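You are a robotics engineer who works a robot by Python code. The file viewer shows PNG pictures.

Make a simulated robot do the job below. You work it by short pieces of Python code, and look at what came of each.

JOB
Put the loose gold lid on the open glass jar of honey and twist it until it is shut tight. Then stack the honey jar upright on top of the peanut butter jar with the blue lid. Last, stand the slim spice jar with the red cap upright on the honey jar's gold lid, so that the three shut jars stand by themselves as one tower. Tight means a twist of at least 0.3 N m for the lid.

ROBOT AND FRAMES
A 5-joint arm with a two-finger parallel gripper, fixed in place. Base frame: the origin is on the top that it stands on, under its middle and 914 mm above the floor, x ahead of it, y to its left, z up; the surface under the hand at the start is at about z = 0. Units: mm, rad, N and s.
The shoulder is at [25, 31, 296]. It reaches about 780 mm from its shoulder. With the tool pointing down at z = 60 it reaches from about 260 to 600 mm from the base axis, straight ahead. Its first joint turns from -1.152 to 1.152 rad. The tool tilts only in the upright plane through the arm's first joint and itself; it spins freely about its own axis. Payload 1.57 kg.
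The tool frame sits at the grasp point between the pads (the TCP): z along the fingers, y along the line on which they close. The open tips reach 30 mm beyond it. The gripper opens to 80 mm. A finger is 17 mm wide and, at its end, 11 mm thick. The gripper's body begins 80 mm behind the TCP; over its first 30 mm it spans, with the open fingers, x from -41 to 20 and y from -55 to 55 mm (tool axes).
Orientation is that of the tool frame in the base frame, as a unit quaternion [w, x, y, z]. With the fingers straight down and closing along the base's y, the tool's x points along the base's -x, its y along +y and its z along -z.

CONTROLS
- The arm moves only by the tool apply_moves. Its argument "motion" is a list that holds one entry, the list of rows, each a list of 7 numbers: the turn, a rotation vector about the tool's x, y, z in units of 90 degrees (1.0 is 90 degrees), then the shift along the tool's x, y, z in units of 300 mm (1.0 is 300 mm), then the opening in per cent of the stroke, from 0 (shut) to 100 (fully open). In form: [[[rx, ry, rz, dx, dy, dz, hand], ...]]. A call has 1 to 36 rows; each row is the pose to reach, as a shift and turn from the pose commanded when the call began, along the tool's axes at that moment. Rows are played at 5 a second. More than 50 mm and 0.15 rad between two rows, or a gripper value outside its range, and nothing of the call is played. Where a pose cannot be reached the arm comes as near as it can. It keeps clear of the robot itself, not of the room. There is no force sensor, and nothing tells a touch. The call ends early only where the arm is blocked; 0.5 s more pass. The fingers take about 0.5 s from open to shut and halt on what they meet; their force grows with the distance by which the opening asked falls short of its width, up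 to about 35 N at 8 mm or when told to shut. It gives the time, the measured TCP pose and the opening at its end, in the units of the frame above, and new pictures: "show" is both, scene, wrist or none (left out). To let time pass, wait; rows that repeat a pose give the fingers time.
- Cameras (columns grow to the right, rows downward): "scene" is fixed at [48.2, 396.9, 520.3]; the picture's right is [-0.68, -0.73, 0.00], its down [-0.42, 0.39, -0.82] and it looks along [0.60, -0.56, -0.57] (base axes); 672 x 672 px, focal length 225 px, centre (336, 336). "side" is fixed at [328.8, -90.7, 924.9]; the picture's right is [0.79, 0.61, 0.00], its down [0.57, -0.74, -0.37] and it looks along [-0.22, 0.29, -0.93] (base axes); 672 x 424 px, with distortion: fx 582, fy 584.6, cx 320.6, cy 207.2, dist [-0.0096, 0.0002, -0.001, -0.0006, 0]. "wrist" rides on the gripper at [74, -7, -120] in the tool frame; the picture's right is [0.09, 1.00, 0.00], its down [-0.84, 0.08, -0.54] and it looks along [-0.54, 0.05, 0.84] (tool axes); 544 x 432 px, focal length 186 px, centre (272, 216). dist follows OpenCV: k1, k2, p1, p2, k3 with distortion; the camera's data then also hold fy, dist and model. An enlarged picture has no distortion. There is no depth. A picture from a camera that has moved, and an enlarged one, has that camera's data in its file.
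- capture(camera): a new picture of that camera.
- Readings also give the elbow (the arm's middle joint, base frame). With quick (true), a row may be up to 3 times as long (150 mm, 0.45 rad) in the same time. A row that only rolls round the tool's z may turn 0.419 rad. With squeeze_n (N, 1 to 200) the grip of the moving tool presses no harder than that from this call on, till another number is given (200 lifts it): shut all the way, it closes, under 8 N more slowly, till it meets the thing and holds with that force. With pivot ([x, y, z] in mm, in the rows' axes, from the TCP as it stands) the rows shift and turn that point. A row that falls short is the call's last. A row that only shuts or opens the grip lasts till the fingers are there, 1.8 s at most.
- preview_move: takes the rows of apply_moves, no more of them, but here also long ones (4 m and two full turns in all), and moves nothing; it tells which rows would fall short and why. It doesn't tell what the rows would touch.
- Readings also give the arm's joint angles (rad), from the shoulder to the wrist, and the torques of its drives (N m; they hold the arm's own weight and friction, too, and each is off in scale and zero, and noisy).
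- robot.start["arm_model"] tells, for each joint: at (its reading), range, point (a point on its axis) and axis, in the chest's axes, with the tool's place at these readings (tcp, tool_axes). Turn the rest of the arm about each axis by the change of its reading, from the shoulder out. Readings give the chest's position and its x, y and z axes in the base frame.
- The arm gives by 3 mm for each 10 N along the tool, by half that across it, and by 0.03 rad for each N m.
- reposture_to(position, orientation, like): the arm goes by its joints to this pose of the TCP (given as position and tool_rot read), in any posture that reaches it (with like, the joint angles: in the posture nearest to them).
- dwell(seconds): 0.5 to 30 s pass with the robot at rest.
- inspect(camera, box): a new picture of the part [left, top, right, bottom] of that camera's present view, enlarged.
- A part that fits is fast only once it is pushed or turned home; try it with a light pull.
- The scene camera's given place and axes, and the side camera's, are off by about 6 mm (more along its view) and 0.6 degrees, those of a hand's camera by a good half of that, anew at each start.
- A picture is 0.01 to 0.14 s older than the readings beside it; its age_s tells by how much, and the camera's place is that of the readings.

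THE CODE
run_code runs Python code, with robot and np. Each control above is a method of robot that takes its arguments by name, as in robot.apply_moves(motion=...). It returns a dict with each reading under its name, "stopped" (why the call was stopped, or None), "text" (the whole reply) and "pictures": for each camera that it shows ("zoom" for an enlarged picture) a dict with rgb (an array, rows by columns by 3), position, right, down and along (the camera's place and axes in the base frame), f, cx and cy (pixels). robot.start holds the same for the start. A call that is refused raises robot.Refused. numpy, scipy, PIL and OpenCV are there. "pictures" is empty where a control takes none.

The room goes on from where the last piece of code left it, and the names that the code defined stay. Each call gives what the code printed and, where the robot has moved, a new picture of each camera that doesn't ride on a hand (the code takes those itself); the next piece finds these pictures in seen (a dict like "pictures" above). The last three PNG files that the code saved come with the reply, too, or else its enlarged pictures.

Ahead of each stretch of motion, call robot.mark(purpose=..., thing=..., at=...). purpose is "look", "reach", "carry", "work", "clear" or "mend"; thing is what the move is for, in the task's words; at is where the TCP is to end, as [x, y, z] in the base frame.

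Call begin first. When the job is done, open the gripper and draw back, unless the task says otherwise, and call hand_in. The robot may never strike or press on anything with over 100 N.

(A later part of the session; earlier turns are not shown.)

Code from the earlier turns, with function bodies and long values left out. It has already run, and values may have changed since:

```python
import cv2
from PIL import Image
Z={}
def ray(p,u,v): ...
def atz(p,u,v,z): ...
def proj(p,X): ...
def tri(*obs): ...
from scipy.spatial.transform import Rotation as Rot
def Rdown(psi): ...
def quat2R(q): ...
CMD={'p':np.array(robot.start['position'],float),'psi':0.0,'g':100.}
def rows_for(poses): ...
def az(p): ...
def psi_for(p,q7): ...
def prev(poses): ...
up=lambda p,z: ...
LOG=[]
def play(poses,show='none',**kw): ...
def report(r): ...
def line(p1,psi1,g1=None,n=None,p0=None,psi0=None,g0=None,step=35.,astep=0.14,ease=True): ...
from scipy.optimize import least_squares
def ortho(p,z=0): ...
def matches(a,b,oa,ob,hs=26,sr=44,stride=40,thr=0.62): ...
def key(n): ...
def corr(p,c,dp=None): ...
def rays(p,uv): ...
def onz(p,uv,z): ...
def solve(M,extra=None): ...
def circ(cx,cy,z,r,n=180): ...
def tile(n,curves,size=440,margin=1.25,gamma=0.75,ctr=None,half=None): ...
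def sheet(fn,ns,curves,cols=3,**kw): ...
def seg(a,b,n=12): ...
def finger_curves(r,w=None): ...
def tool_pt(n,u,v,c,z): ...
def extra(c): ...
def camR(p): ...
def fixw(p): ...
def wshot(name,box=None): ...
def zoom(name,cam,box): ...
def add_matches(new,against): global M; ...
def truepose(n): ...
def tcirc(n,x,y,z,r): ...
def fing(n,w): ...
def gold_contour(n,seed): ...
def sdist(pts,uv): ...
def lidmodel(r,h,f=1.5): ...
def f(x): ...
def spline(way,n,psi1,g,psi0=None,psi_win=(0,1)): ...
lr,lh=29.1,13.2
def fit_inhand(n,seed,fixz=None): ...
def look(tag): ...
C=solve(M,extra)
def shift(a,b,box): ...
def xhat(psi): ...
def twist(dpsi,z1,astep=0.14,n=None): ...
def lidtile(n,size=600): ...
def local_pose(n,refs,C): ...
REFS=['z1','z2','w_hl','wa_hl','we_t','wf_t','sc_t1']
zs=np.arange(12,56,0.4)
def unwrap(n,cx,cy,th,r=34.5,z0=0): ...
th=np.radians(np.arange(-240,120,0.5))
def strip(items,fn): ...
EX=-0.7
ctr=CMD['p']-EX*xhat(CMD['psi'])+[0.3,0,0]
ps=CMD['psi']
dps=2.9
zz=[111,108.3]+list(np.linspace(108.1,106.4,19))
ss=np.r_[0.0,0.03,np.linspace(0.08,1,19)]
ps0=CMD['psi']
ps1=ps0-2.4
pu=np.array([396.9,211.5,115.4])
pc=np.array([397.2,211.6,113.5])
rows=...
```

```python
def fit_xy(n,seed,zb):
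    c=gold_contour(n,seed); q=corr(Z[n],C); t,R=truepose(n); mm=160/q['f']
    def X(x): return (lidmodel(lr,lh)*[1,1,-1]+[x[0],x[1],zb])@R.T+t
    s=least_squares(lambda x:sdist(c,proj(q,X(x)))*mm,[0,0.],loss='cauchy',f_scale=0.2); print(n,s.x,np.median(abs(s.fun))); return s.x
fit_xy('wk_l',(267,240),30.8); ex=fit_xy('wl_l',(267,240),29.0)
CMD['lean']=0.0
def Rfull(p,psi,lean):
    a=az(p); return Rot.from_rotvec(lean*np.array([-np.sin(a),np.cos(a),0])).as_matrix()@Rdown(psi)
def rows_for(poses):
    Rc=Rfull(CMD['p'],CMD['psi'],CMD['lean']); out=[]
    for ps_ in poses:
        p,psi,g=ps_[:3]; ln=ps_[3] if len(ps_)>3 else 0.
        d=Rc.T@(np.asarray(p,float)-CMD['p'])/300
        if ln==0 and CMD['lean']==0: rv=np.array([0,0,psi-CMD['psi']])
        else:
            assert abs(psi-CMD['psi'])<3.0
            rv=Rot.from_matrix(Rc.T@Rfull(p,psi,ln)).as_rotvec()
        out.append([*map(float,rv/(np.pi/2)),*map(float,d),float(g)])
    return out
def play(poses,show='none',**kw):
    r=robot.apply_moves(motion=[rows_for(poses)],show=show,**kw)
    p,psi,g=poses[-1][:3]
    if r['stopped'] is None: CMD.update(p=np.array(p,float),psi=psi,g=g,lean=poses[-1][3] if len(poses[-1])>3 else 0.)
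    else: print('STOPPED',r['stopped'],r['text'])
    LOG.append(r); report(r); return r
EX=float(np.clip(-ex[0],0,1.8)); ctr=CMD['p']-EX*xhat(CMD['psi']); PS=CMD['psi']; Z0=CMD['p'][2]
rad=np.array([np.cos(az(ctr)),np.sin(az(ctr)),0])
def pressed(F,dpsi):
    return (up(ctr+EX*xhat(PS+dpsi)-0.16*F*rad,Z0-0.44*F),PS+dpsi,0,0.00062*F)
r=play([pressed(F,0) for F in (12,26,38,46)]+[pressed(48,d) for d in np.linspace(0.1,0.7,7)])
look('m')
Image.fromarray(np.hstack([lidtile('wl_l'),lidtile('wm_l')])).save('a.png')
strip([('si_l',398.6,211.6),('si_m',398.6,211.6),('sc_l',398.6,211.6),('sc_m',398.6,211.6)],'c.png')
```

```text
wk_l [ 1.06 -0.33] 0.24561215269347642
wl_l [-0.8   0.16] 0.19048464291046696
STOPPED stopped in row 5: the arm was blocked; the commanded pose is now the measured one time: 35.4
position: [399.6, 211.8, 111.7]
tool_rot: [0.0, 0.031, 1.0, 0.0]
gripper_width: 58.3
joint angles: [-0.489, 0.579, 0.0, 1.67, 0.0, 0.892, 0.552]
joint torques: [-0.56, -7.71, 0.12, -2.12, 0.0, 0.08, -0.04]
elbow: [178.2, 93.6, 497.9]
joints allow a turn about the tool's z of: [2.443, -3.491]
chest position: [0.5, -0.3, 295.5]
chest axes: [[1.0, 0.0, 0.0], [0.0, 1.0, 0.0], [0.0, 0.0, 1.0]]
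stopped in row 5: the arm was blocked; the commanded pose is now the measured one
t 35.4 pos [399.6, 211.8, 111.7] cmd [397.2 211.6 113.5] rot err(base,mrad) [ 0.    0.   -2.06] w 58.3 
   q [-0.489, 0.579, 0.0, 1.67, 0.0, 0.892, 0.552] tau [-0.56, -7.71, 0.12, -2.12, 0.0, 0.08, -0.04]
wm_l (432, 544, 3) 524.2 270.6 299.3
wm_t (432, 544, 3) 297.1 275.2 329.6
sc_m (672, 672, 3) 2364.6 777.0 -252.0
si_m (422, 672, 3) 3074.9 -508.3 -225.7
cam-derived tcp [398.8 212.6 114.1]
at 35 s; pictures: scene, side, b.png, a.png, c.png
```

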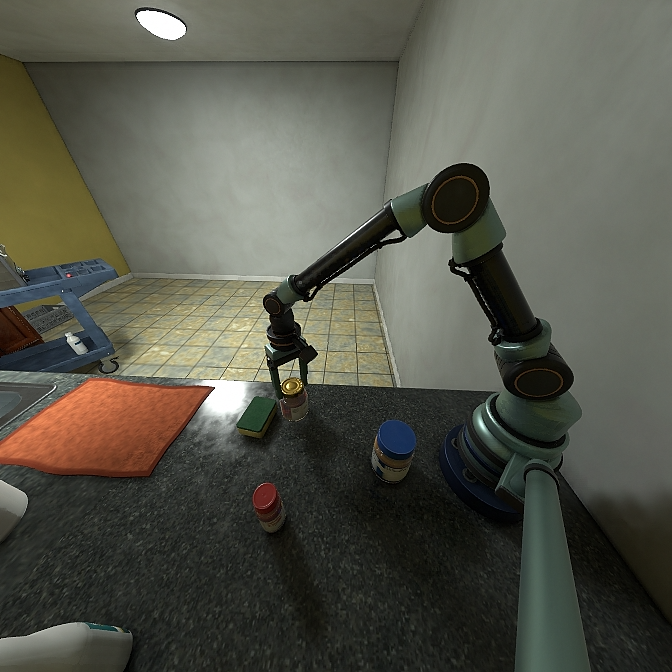

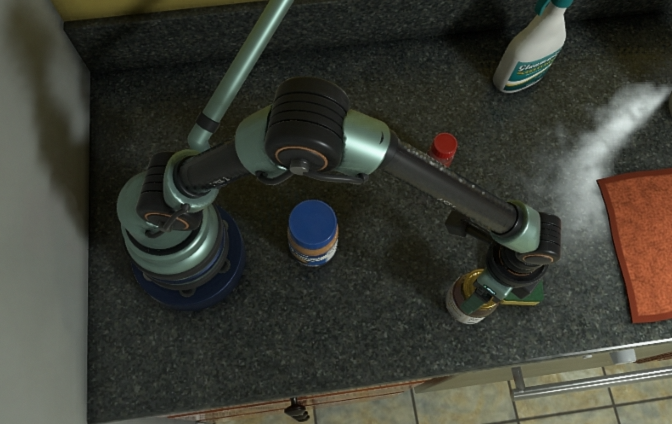

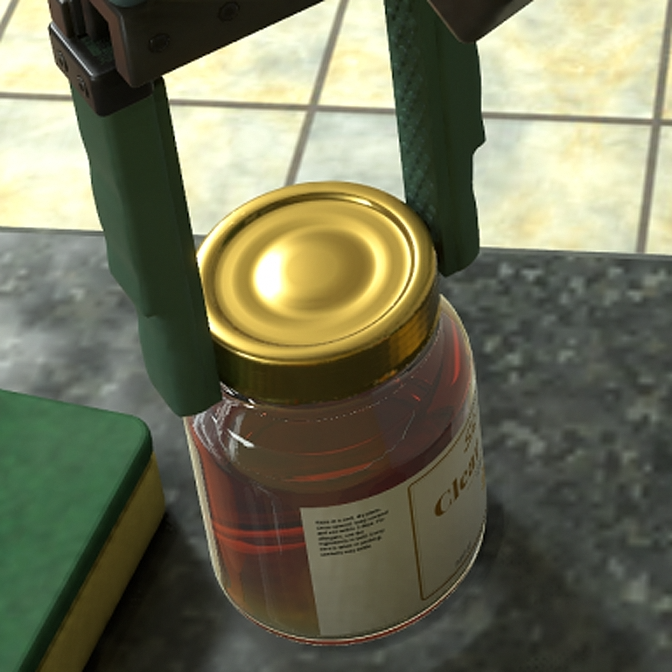

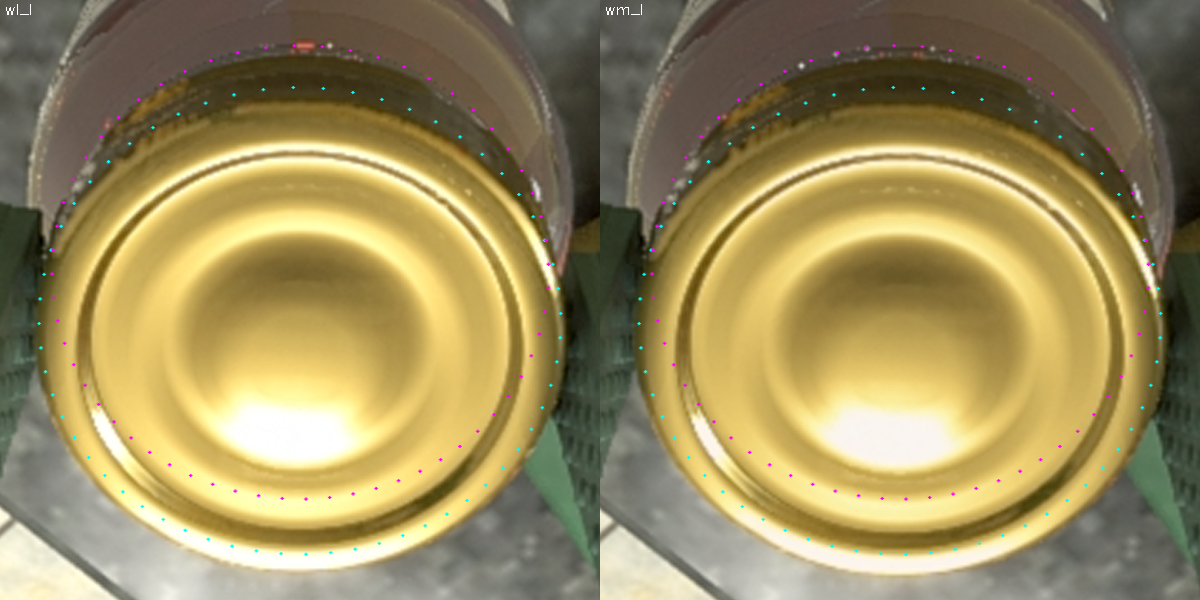

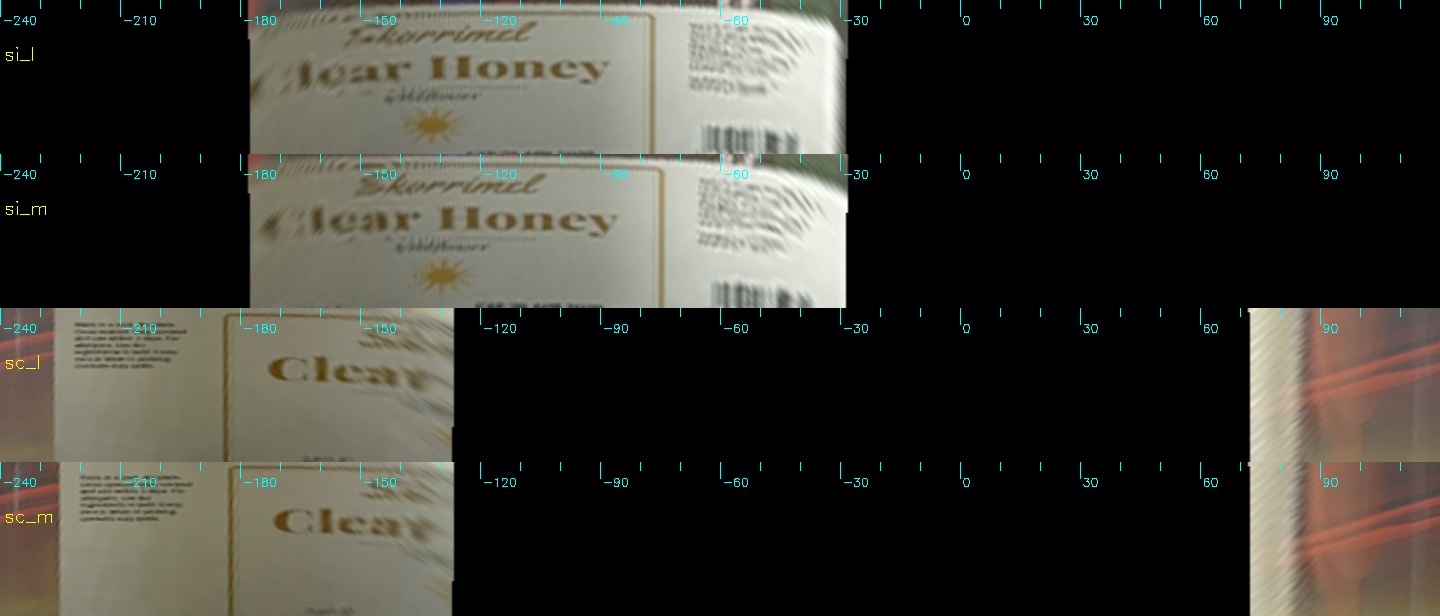

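```python
add_matches(['wm_t'],REFS+['wl_t']); tm=local_pose('wm_t',REFS+['wl_t'],C)
CMD.update(p=np.array([397.2,211.6,113.5])+(tm-np.array([397.87,211.56,114.06])),lean=0.)
print(CMD)
ctr=CMD['p']-EX*xhat(CMD['psi']); PS=CMD['psi']; Z0=CMD['p'][2]
r=play([pressed(F,0) for F in (12,24,31)]+[pressed(31,d) for d in np.linspace(0.08,0.48,6)])
look('n')
strip([('si_m',399,211.8),('si_n',399,211.8),('sc_m',399,211.8),('sc_n',399,211.8)],'c.png')
```

```text
wm_t z1 47; wm_t z2 78; wm_t w_hl 86; wm_t wa_hl 47; wm_t we_t 73; wm_t wf_t 74; wm_t sc_t1 48; wm_t wl_t 199; 
wm_t true [398.09 211.63 113.39] tilt mrad [ 0.76 -0.66 -1.71] n 652
{'p': array([397.42, 211.67, 112.83]), 'psi': np.float64(0.05992463012314264), 'g': 0, 'lean': 0.0}
t 37.5 pos [396.3, 212.4, 112.3] cmd [393.15 209.7   99.19] rot err(base,mrad) [-0.86  4.39  9.7 ] w 58.3 
   q [-0.49, 0.579, 0.0, 1.67, 0.0, 0.897, 1.018] tau [-0.52, 5.42, -0.09, 3.56, 0.0, 0.19, 0.18]
wn_l (432, 544, 3) 524.2 270.6 299.3
wn_t (432, 544, 3) 297.1 275.2 329.6
sc_n (672, 672, 3) 2364.6 777.0 -252.0
si_n (422, 672, 3) 3074.9 -508.3 -225.7
cam-derived tcp [398.  212.2 113.6]
at 37 s; pictures: scene, side, a.png, b.png, c.png
```

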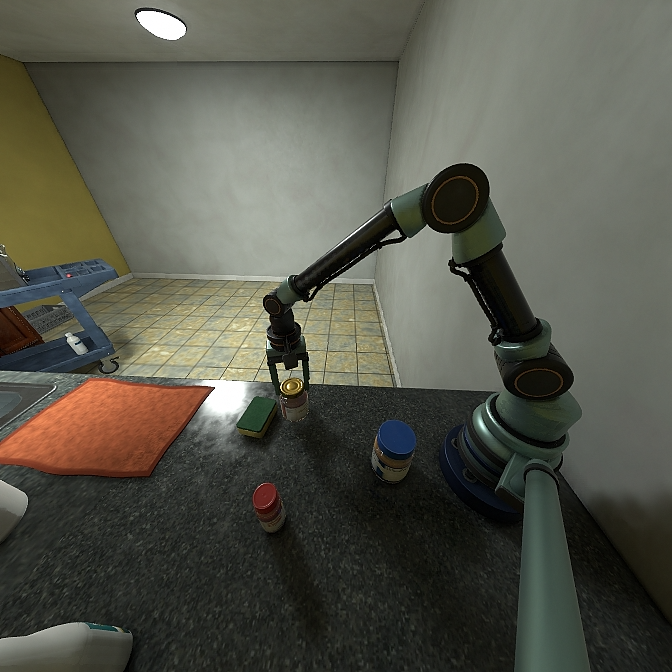

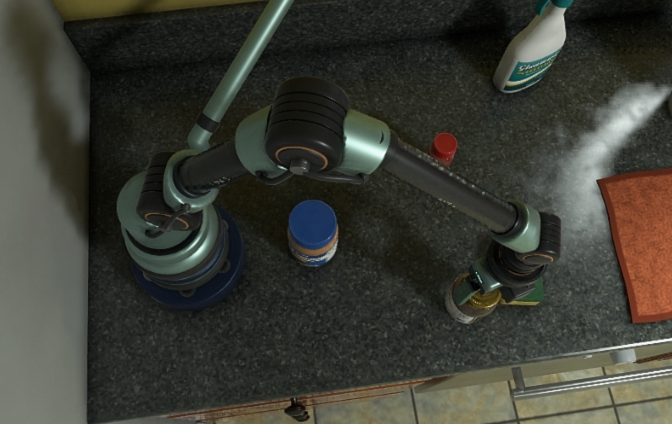

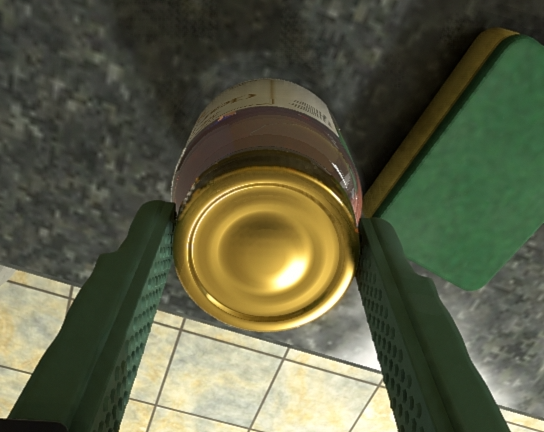

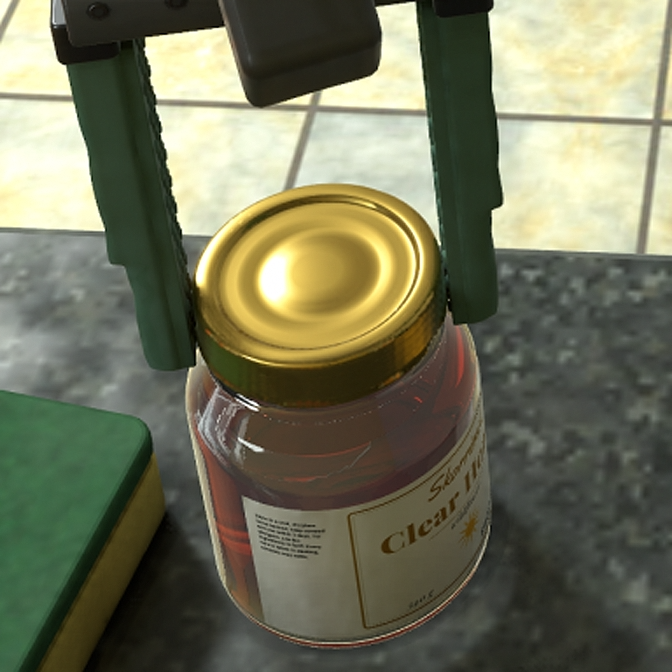

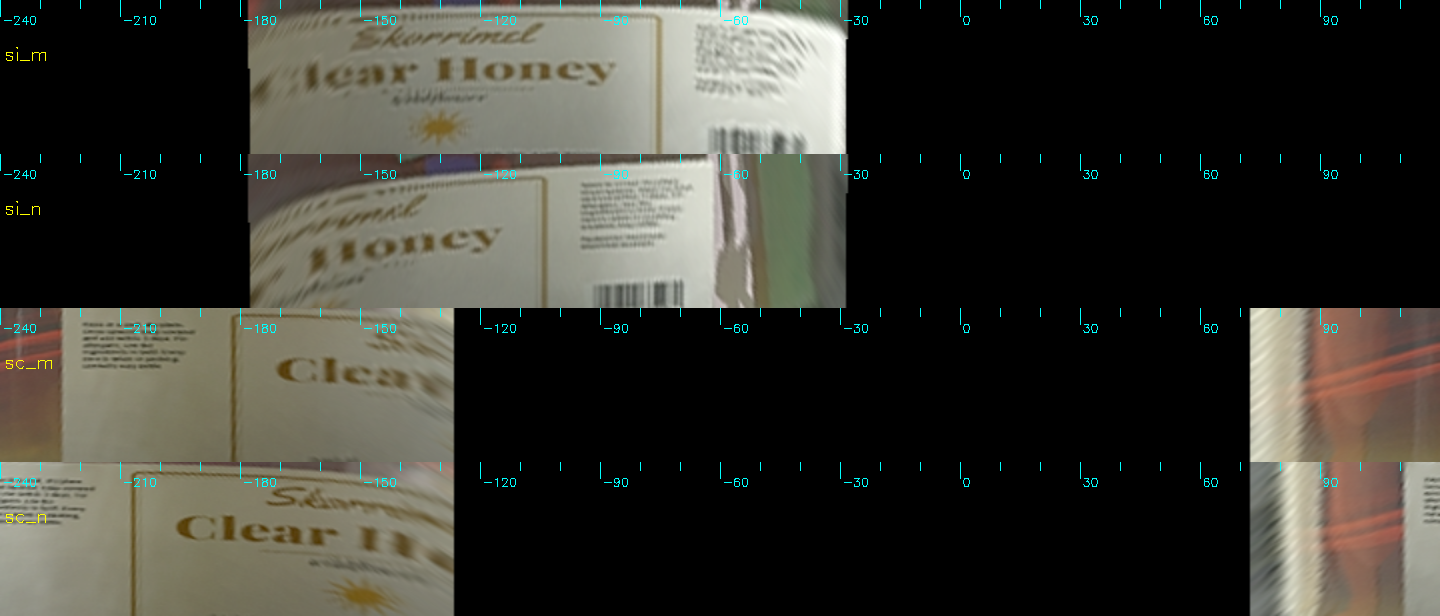

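```python
D=0.48
r=play([pressed(F,D) for F in (35,39,41)])
if r['stopped'] is None:
    r=play([pressed(41,D+d) for d in (0.05,0.10,0.15,0.2)]); D+=0.2
look('o')
strip([('si_n',397.8,211.6),('si_o',397.8,211.6),('sc_n',397.8,211.6),('sc_o',397.8,211.6)],'c.png')
```

```text
t 38.2 pos [396.2, 212.4, 112.3] cmd [391.74 208.95  94.79] rot err(base,mrad) [-1.39  2.46  9.7 ] w 58.3 
   q [-0.49, 0.578, 0.0, 1.672, 0.0, 0.894, 1.021] tau [-2.69, 8.75, 0.13, 5.65, 0.0, 0.34, 0.14]
t 39.4 pos [397.2, 210.6, 111.7] cmd [391.83 209.08  94.79] rot err(base,mrad) [-1.14  2.59 12.32] w 57.9 
   q [-0.49, 0.579, 0.0, 1.672, 0.0, 0.894, 1.218] tau [-0.17, 8.94, 0.09, 5.47, 0.02, 0.11, 0.25]
wo_l (432, 544, 3) 524.2 270.6 299.3
wo_t (432, 544, 3) 297.1 275.2 329.6
sc_o (672, 672, 3) 2364.6 777.0 -252.0
si_o (422, 672, 3) 3074.9 -508.3 -225.7
cam-derived tcp [397.4 213.5 111.8]
at 39 s; pictures: scene, side, a.png, b.png, c.png
```

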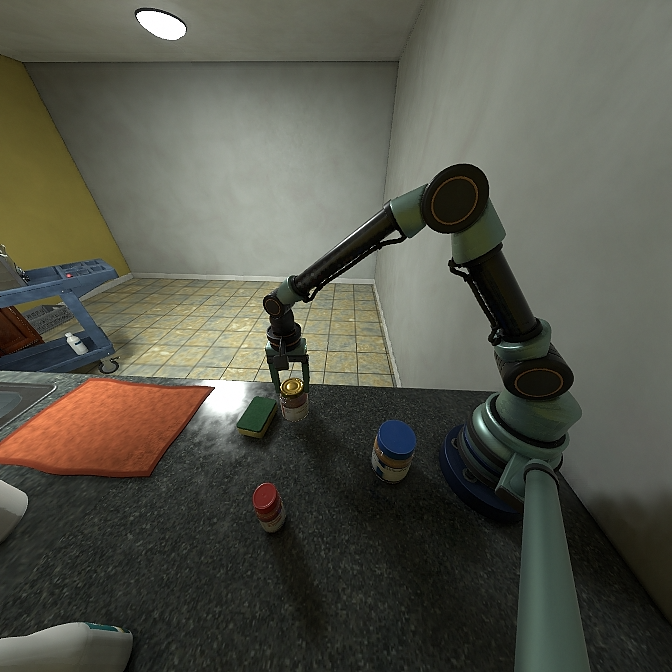

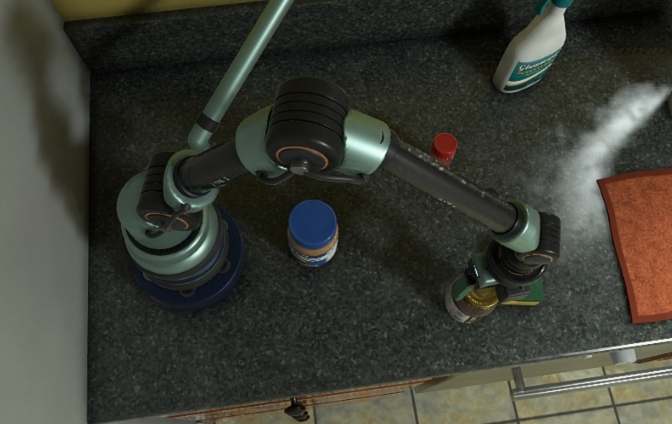

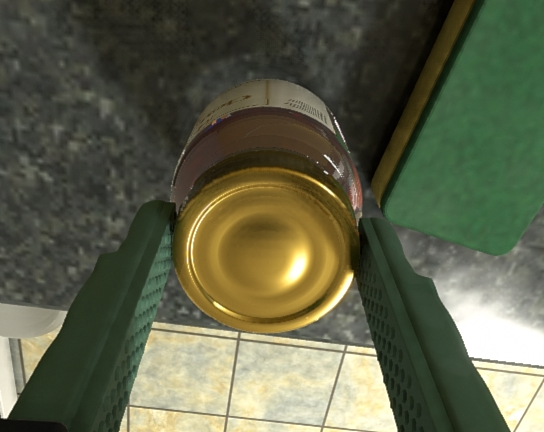

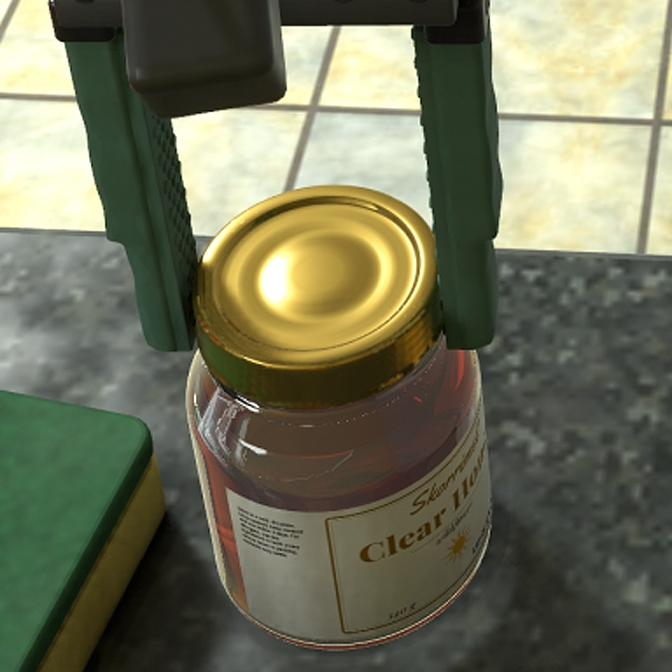

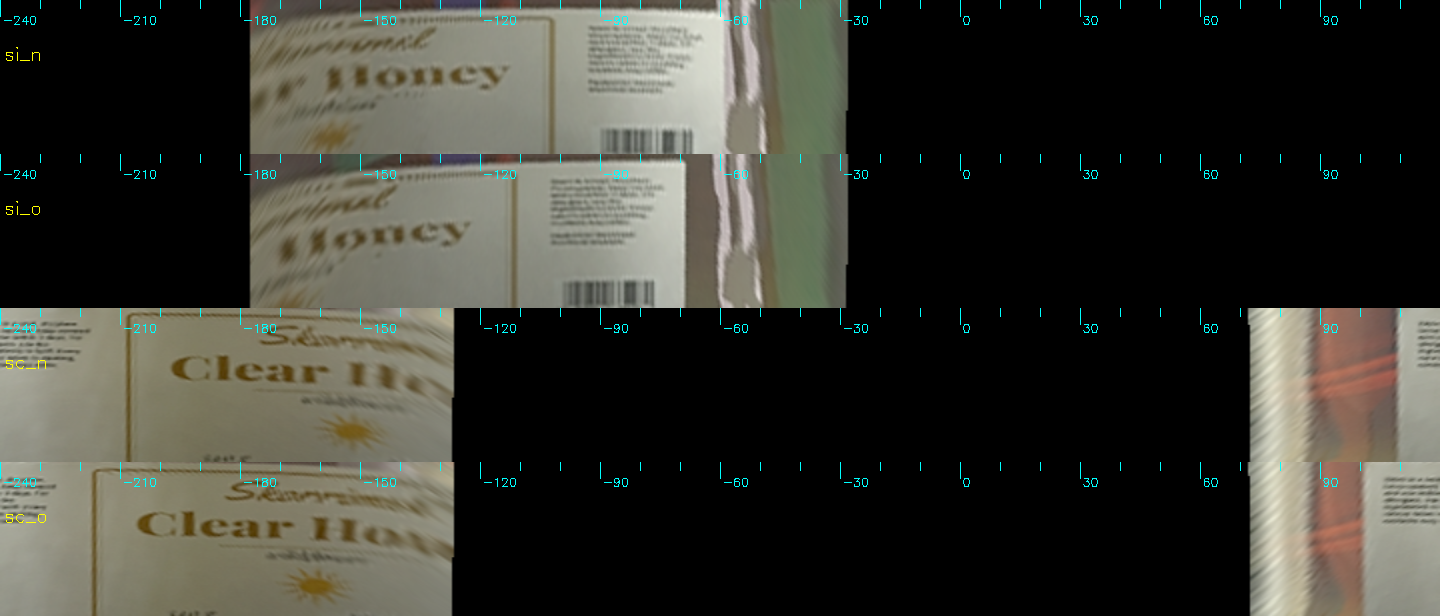

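```python
zoom('sp1','scene',[225,385,290,450]); zoom('sp2','side',[470,230,580,320])
def orthorgb(n,z,x0=360,y0=200,w=170,h=170,res=0.35):
    gx_,gy_=np.meshgrid(x0+res*np.arange(int(w/res)),y0+h-res*np.arange(int(h/res)))
    uv=proj(corr(Z[n],C),np.stack([gx_,gy_,np.full_like(gx_,z)],-1)).astype(np.float32)
    im=cv2.remap(Z[n]['rgb'],uv[...,0]-.5,uv[...,1]-.5,cv2.INTER_LINEAR); im=(255*(im/255.)**0.7).astype(np.uint8)
    for x in range(x0,x0+w,20): cv2.line(im,(int((x-x0)/res),0),(int((x-x0)/res),im.shape[0]),(255,255,255),1); cv2.putText(im,str(x),(int((x-x0)/res)+2,12),0,.4,(0,255,255))
    for y in range(y0,y0+h,20): cv2.line(im,(0,int((y0+h-y)/res)),(im.shape[1],int((y0+h-y)/res)),(255,255,255),1); cv2.putText(im,str(y),(2,int((y0+h-y)/res)-2),0,.4,(0,255,255))
    return im
s0=dict(robot.start['pictures']['side']); s0['cam']='side'; Z['side0']=s0
Image.fromarray(np.hstack([orthorgb(n,28) for n in ['sp1','w_hl','side0']])).save('a.png')
print(tri((corr(Z['w_hl'],C),480,268),(corr(Z['z1'],C),551,12),(corr(Z['z2'],C),0,532)))
print(tri((corr(Z['w_hl'],C),349,338),(corr(Z['z1'],C),552,212),(corr(Z['z2'],C),98,340)))
```

```text
sp1 (672, 672, 3) 2328.2 1147.6 -506.6
sp2 (422, 672, 3) 2731.9 -626.3 -107.1
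(array([388.51, 316.25,  26.72]), [np.float64(0.9200516760893162), np.float64(2.2844499324435565), np.float64(1.3695237935141877)])
(array([439.75, 240.73,  28.49]), [np.float64(1.9146991379757698), np.float64(3.2820145764150435), np.float64(1.421619170231456)])
at 39 s; pictures: sp1.png, sp2.png, a.png
```

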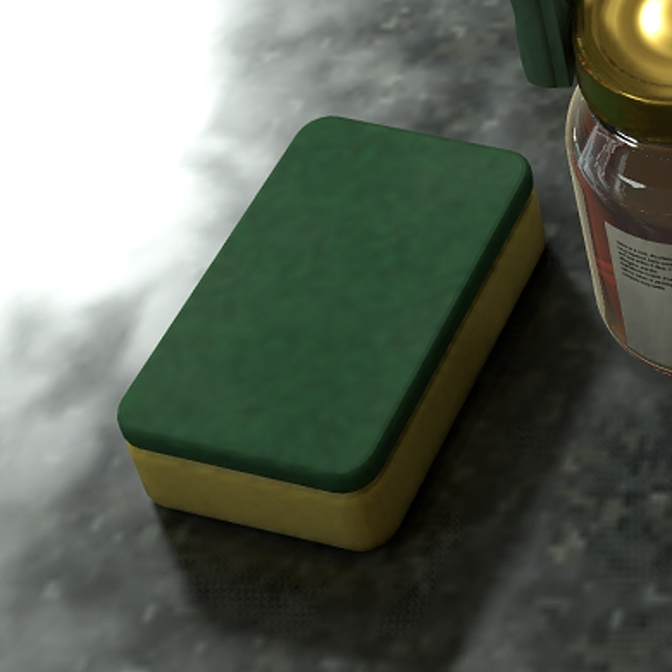

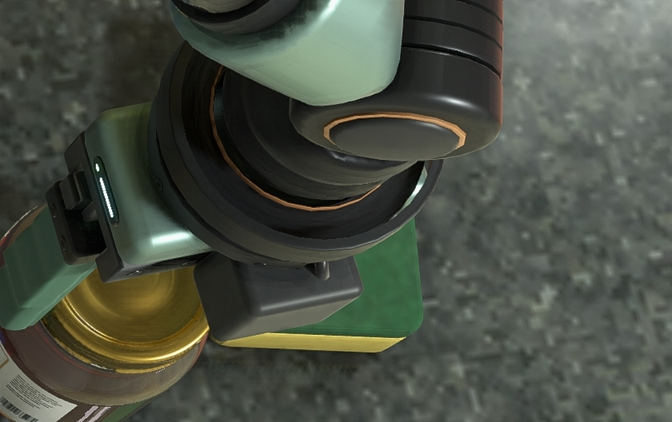

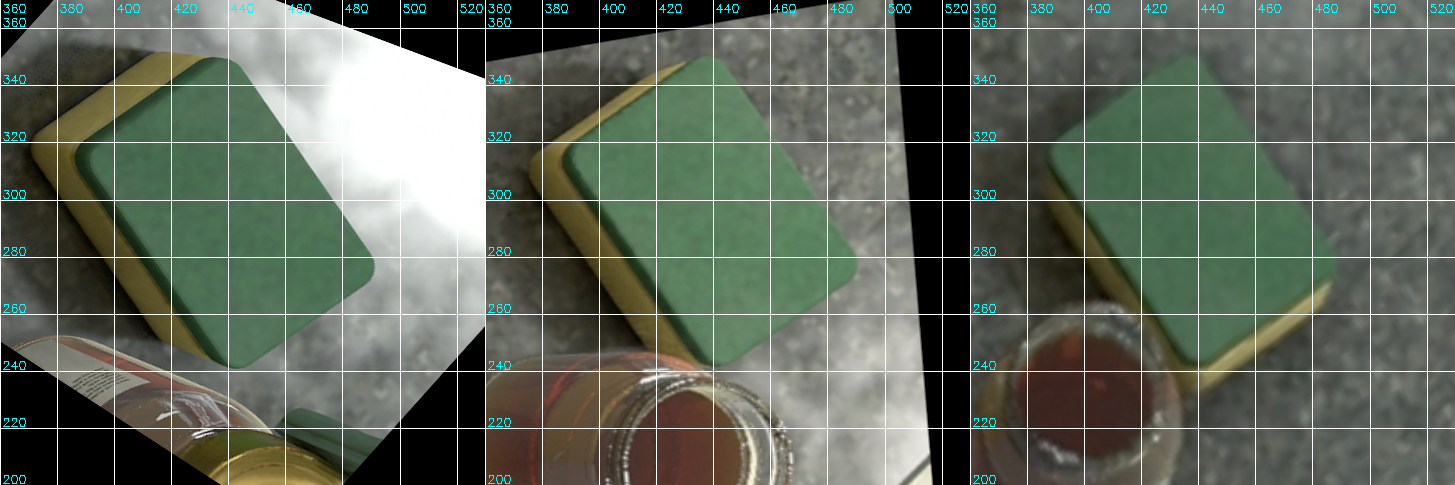

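```python
robot.mark(purpose='carry',thing='honey jar, onto the sponge to hold it for the last twist',at=[439,296,141])
a=pressed(22,D); b=pressed(2,D); psi=a[1]
p0=b[0].copy(); p0[2]=112
SPG=np.array([438.0,296.0,0])+EX*xhat(psi)
path=spline([p0,up(p0,150),up(p0*0.9+SPG*0.1,162),up(SPG,162),up(SPG,147)],9,psi,0,psi0=psi)
for p,_,_ in path: print(p)
r=play([a,(p0,psi,0,0.)]+path)
look('p'); zoom('sc_p2','scene',[220,355,300,445])
Image.fromarray(Z['sc_p2']['rgb']).save('b.png'); Image.fromarray(Z['wp_t']['rgb']).save('c.png')
```

```text
[397.36 212.06 118.53]
[397.69 212.73 132.49]
[400.03 217.67 150.09]
[407.01 232.41 158.17]
[414.95 249.16 160.2 ]
[422.94 266.   160.45]
[430.86 282.73 158.35]
[436.28 294.16 152.77]
[437.41 296.54 147.  ]
t 41.9 pos [437.6, 295.2, 147.5] cmd [437.41 296.54 147.  ] rot err(base,mrad) [0.   0.   1.56] w 57.9 
   q [-0.593, 0.799, 0.0, 1.175, 0.0, 1.168, 1.333] tau [-0.59, -12.47, 0.03, -3.98, 0.02, -0.06, -0.03]
wp_l (432, 544, 3) 524.2 270.6 299.3
wp_t (432, 544, 3) 297.1 275.2 329.6
sc_p (672, 672, 3) 2364.6 777.0 -252.0
si_p (422, 672, 3) 3074.9 -508.3 -225.7
cam-derived tcp [437.5 296.3 146.9]
sc_p2 (672, 672, 3) 1681.5 903.5 -141.9
at 42 s; pictures: scene, side, sc_p2.png, b.png, c.png
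```

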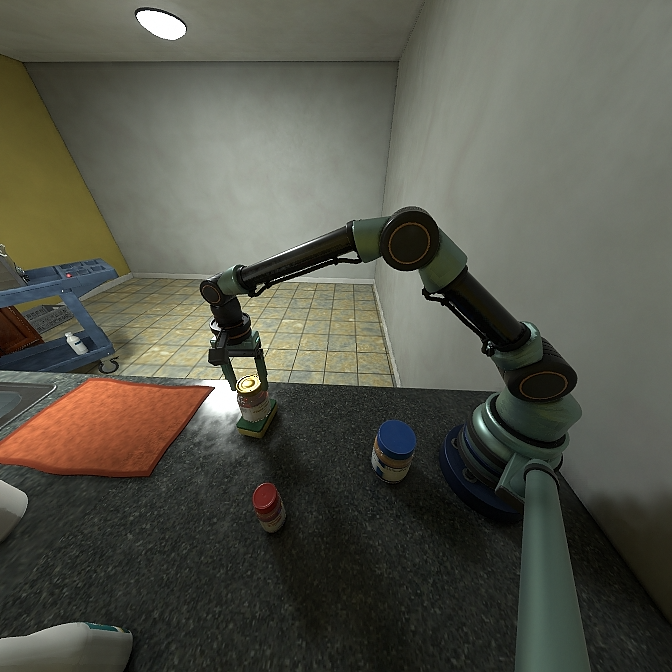

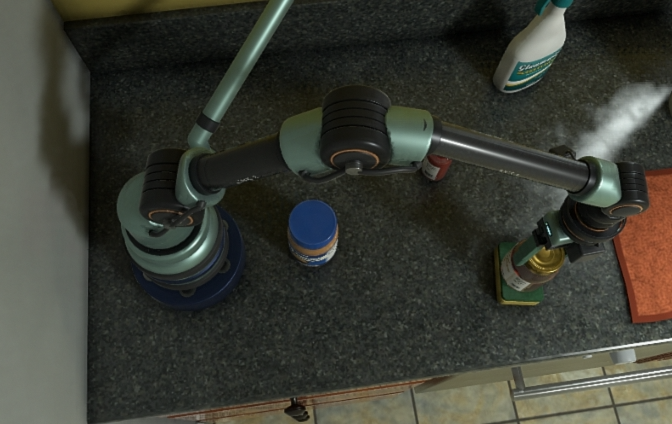

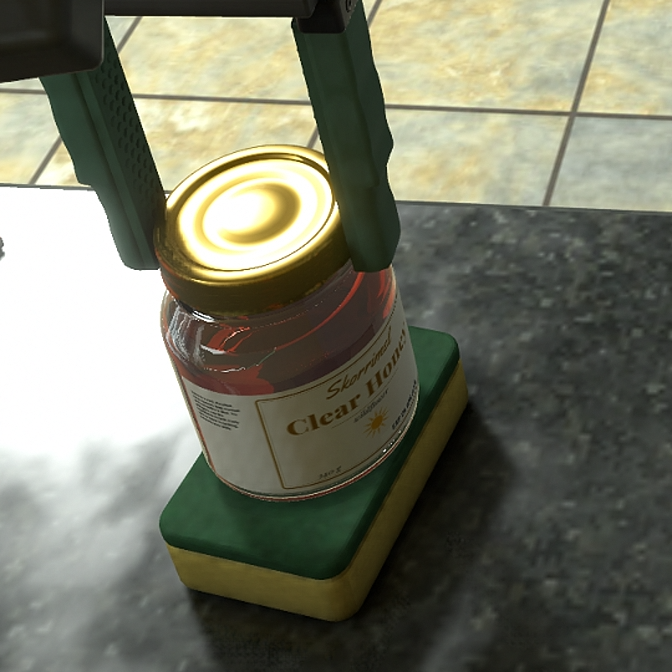

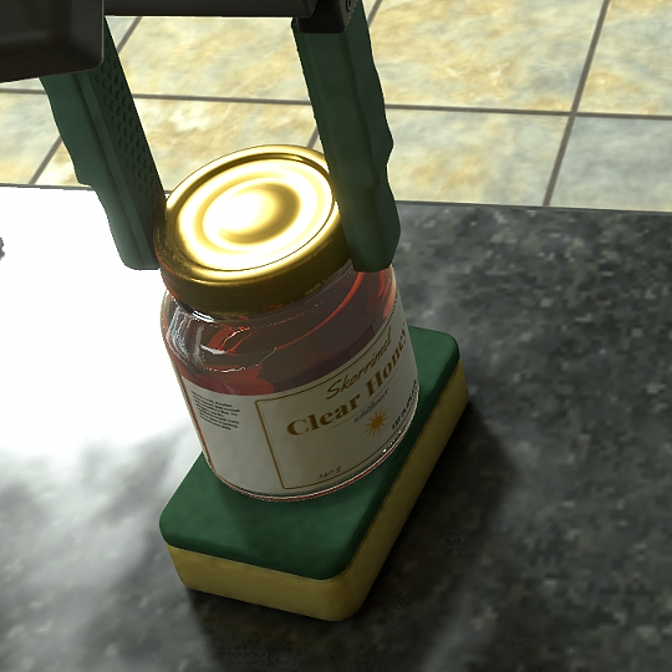

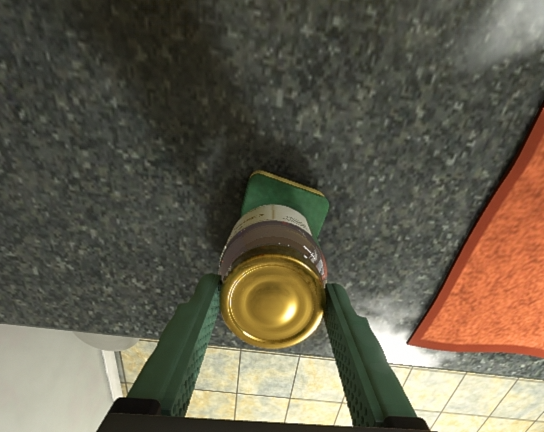

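```python
robot.mark(purpose='work',thing='gold lid',at=[438,296,140])
ctr=CMD['p']-EX*xhat(CMD['psi'])+[0.5,0.3,0]; PS=CMD['psi']; Z0=141.0
rad=np.array([np.cos(az(ctr)),np.sin(az(ctr)),0])
def pressed(F,dpsi):
    return (up(ctr+EX*xhat(PS+dpsi)-0.16*F*rad,Z0-0.53*F),PS+dpsi,0,0.00072*F)
r=play([pressed(F,0) for F in (0,10,19,23)]+[pressed(23,d) for d in (0.04,0.08,0.12)]); D=0.12
def look2(tag):
    wshot('w'+tag+'_l',[195,110,350,263]); zoom('sc_'+tag+'2','scene',[220,355,300,445]); print('cam tcp',Z['w'+tag+'_l']['tcp'])
    Image.fromarray(Z['w'+tag+'_l']['rgb']).save('a.png'); Image.fromarray(Z['sc_'+tag+'2']['rgb']).save('b.png')
look2('q')
def label_rel(ns,fn):
    ims=[]
    for n in ns:
        im=Z[n]['rgb'][70:130,200:345]; ims.append(cv2.resize(im,None,fx=6,fy=3,interpolation=cv2.INTER_CUBIC))
        cv2.putText(ims[-1],n,(4,20),0,.6,(255,255,0))
    im=np.vstack(ims); im[:,435]=(0,255,255); Image.fromarray(im).save(fn)
label_rel(['wl_l','wm_l','wn_l','wo_l','wp_l','wq_l'],'c.png')
```

```text
t 43.7 pos [437.8, 296.0, 135.9] cmd [434.93 294.84 128.81] rot err(base,mrad) [0.   0.   1.54] w 57.9 
   q [-0.595, 0.815, 0.0, 1.185, 0.0, 1.143, 1.452] tau [-0.95, -3.91, 0.05, -0.06, 0.01, 0.3, 0.05]
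wq_l (432, 544, 3) 524.2 270.6 299.3
sc_q2 (672, 672, 3) 1681.5 903.5 -141.9
cam tcp [438.1 297.2 137.2]
at 44 s; pictures: scene, side, a.png, b.png, c.png
```

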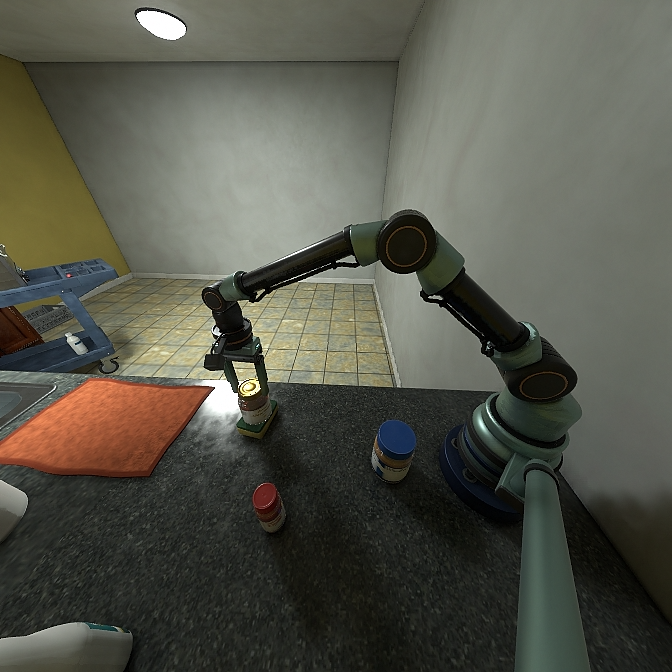

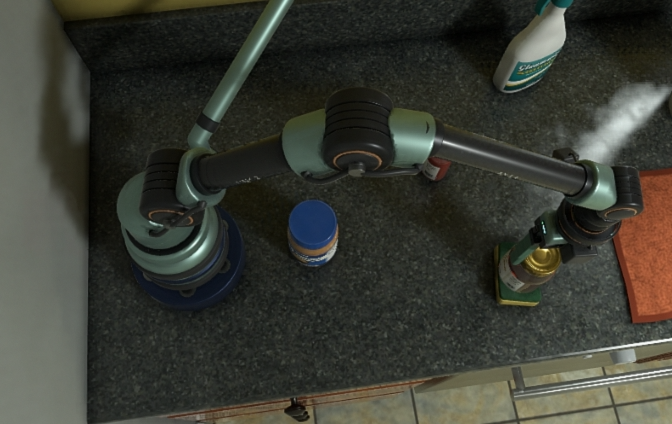

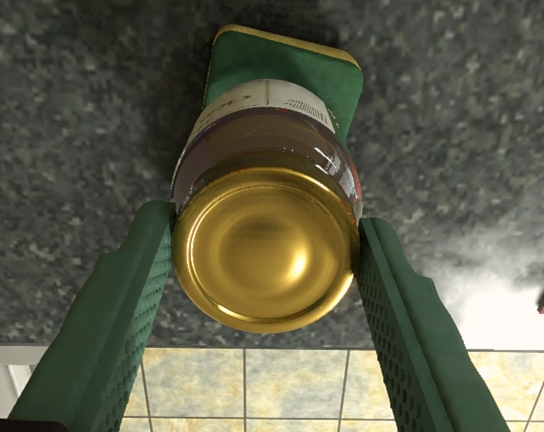

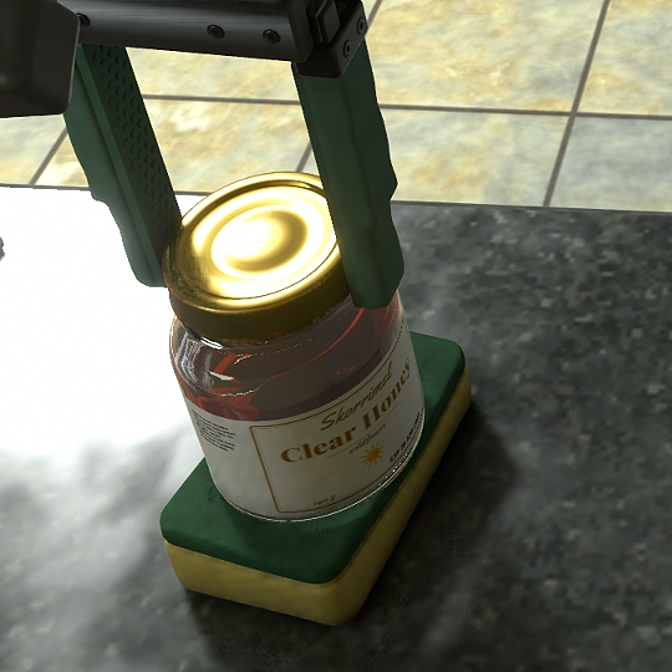

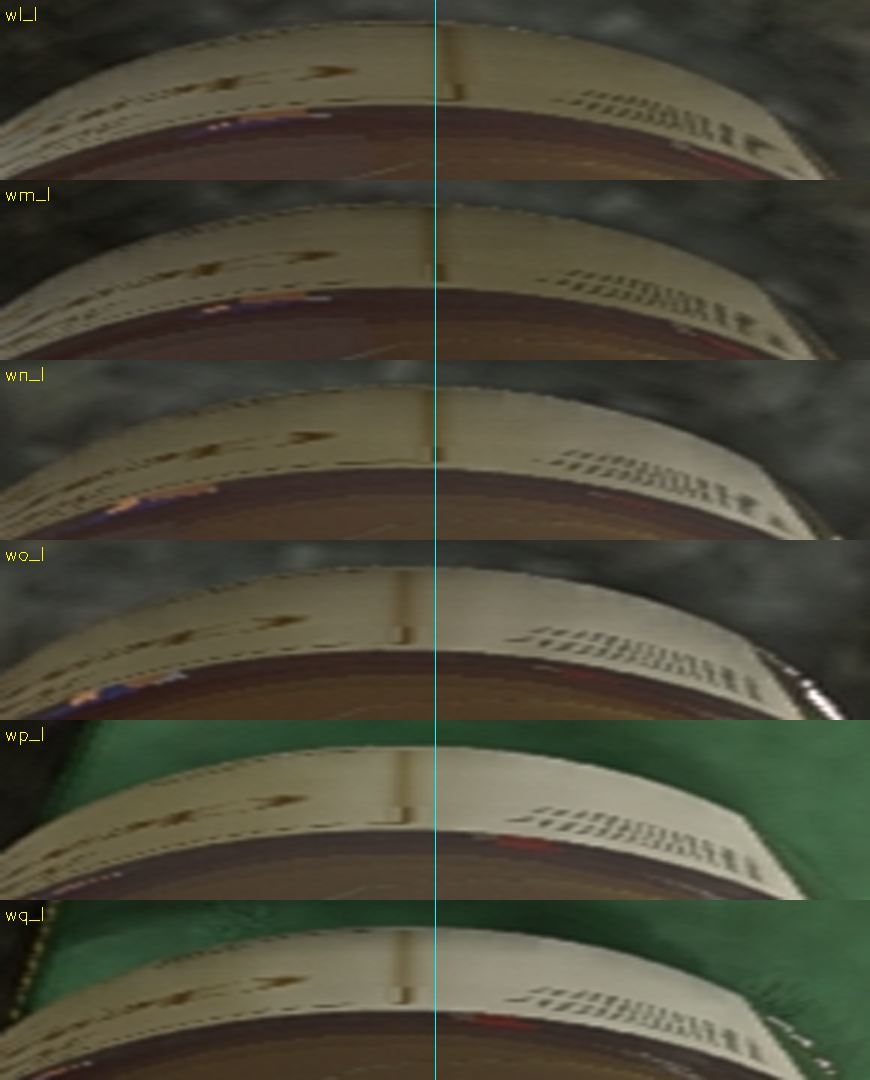

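```python
def pressed(F,dpsi):
    return (up(ctr+EX*xhat(PS+dpsi)-(3.7+0.16*(F-17.5))*rad,128.8-0.67*(F-17.5)),PS+dpsi,0,0.0166+0.0008*(F-17.5))
r=play([pressed(F,D) for F in (24,30,33)]+[pressed(33,D+d) for d in (0.14,0.28)]); D+=0.28
look2('r')
label_rel(['wl_l','wn_l','wo_l','wq_l','wr_l'],'c.png')
```

```text
t 45.0 pos [438.3, 296.0, 130.7] cmd [433.05 293.57 118.42] rot err(base,mrad) [-5.66  6.   11.07] w 57.9 
   q [-0.595, 0.827, 0.0, 1.183, 0.0, 1.141, 1.724] tau [-0.1, 1.04, 0.16, 2.11, 0.03, 0.32, 0.14]
wr_l (432, 544, 3) 524.2 270.6 299.3
sc_r2 (672, 672, 3) 1681.5 903.5 -141.9
cam tcp [437.6 295.7 131.6]
at 45 s; pictures: scene, side, a.png, b.png, c.png
```

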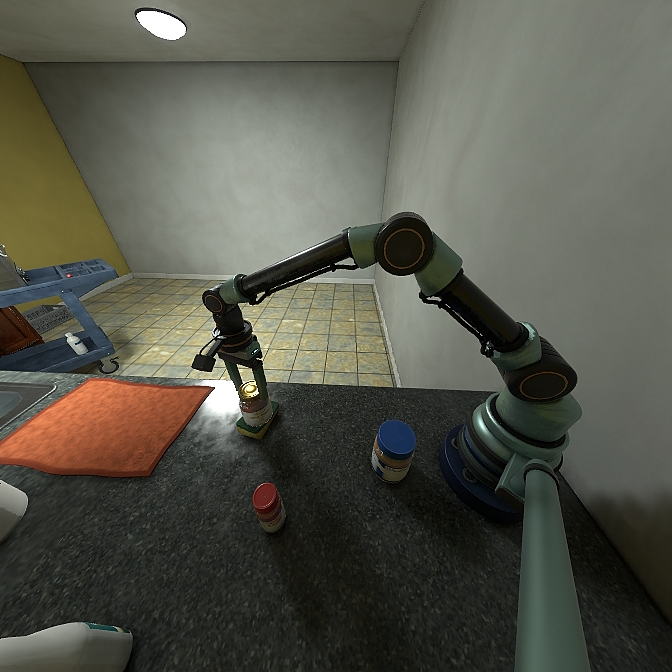

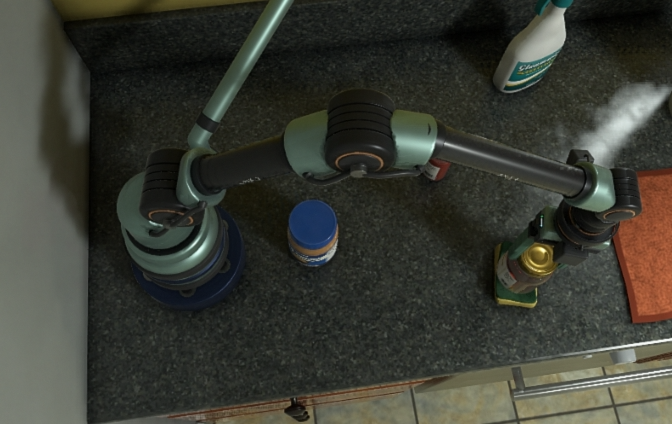

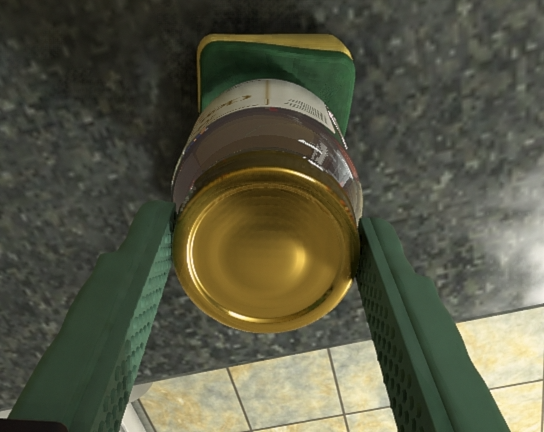

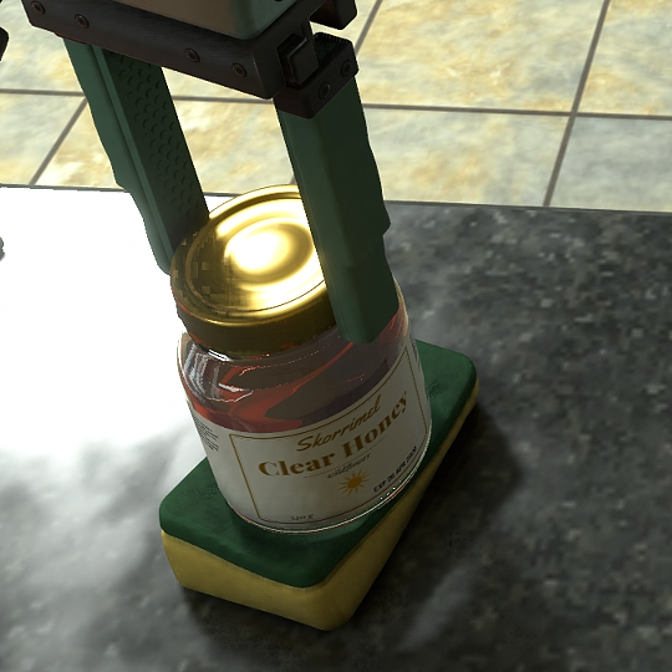

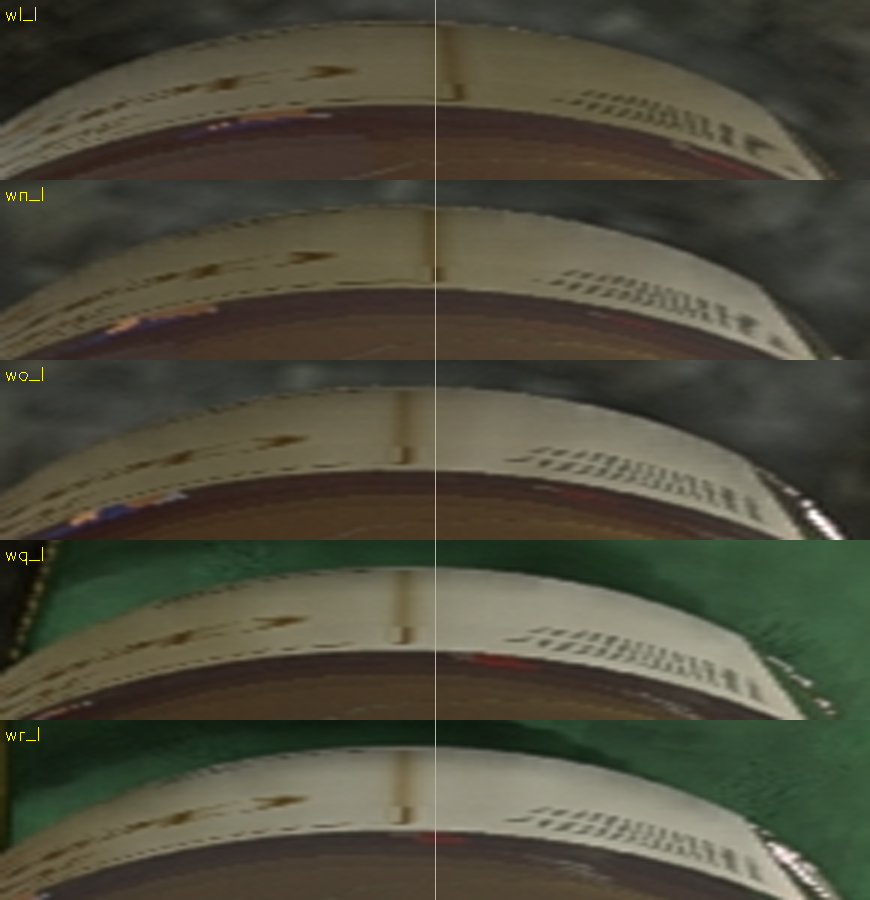

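```python
r=play([pressed(33,D+d) for d in (0.13,0.26)]); D+=0.26
look2('s')
label_rel(['wo_l','wq_l','wr_l','ws_l'],'c.png')
```

```text
t 45.7 pos [438.4, 295.8, 130.5] cmd [433.24 293.63 118.42] rot err(base,mrad) [-3.54  8.21  6.1 ] w 57.9 
   q [-0.595, 0.827, 0.0, 1.183, 0.0, 1.14, 1.99] tau [-0.21, 1.37, 0.01, 1.81, 0.0, 0.25, 0.14]
ws_l (432, 544, 3) 524.2 270.6 299.3
sc_s2 (672, 672, 3) 1681.5 903.5 -141.9
cam tcp [435.8 296.5 131.1]
at 46 s; pictures: scene, side, a.png, b.png, c.png
```

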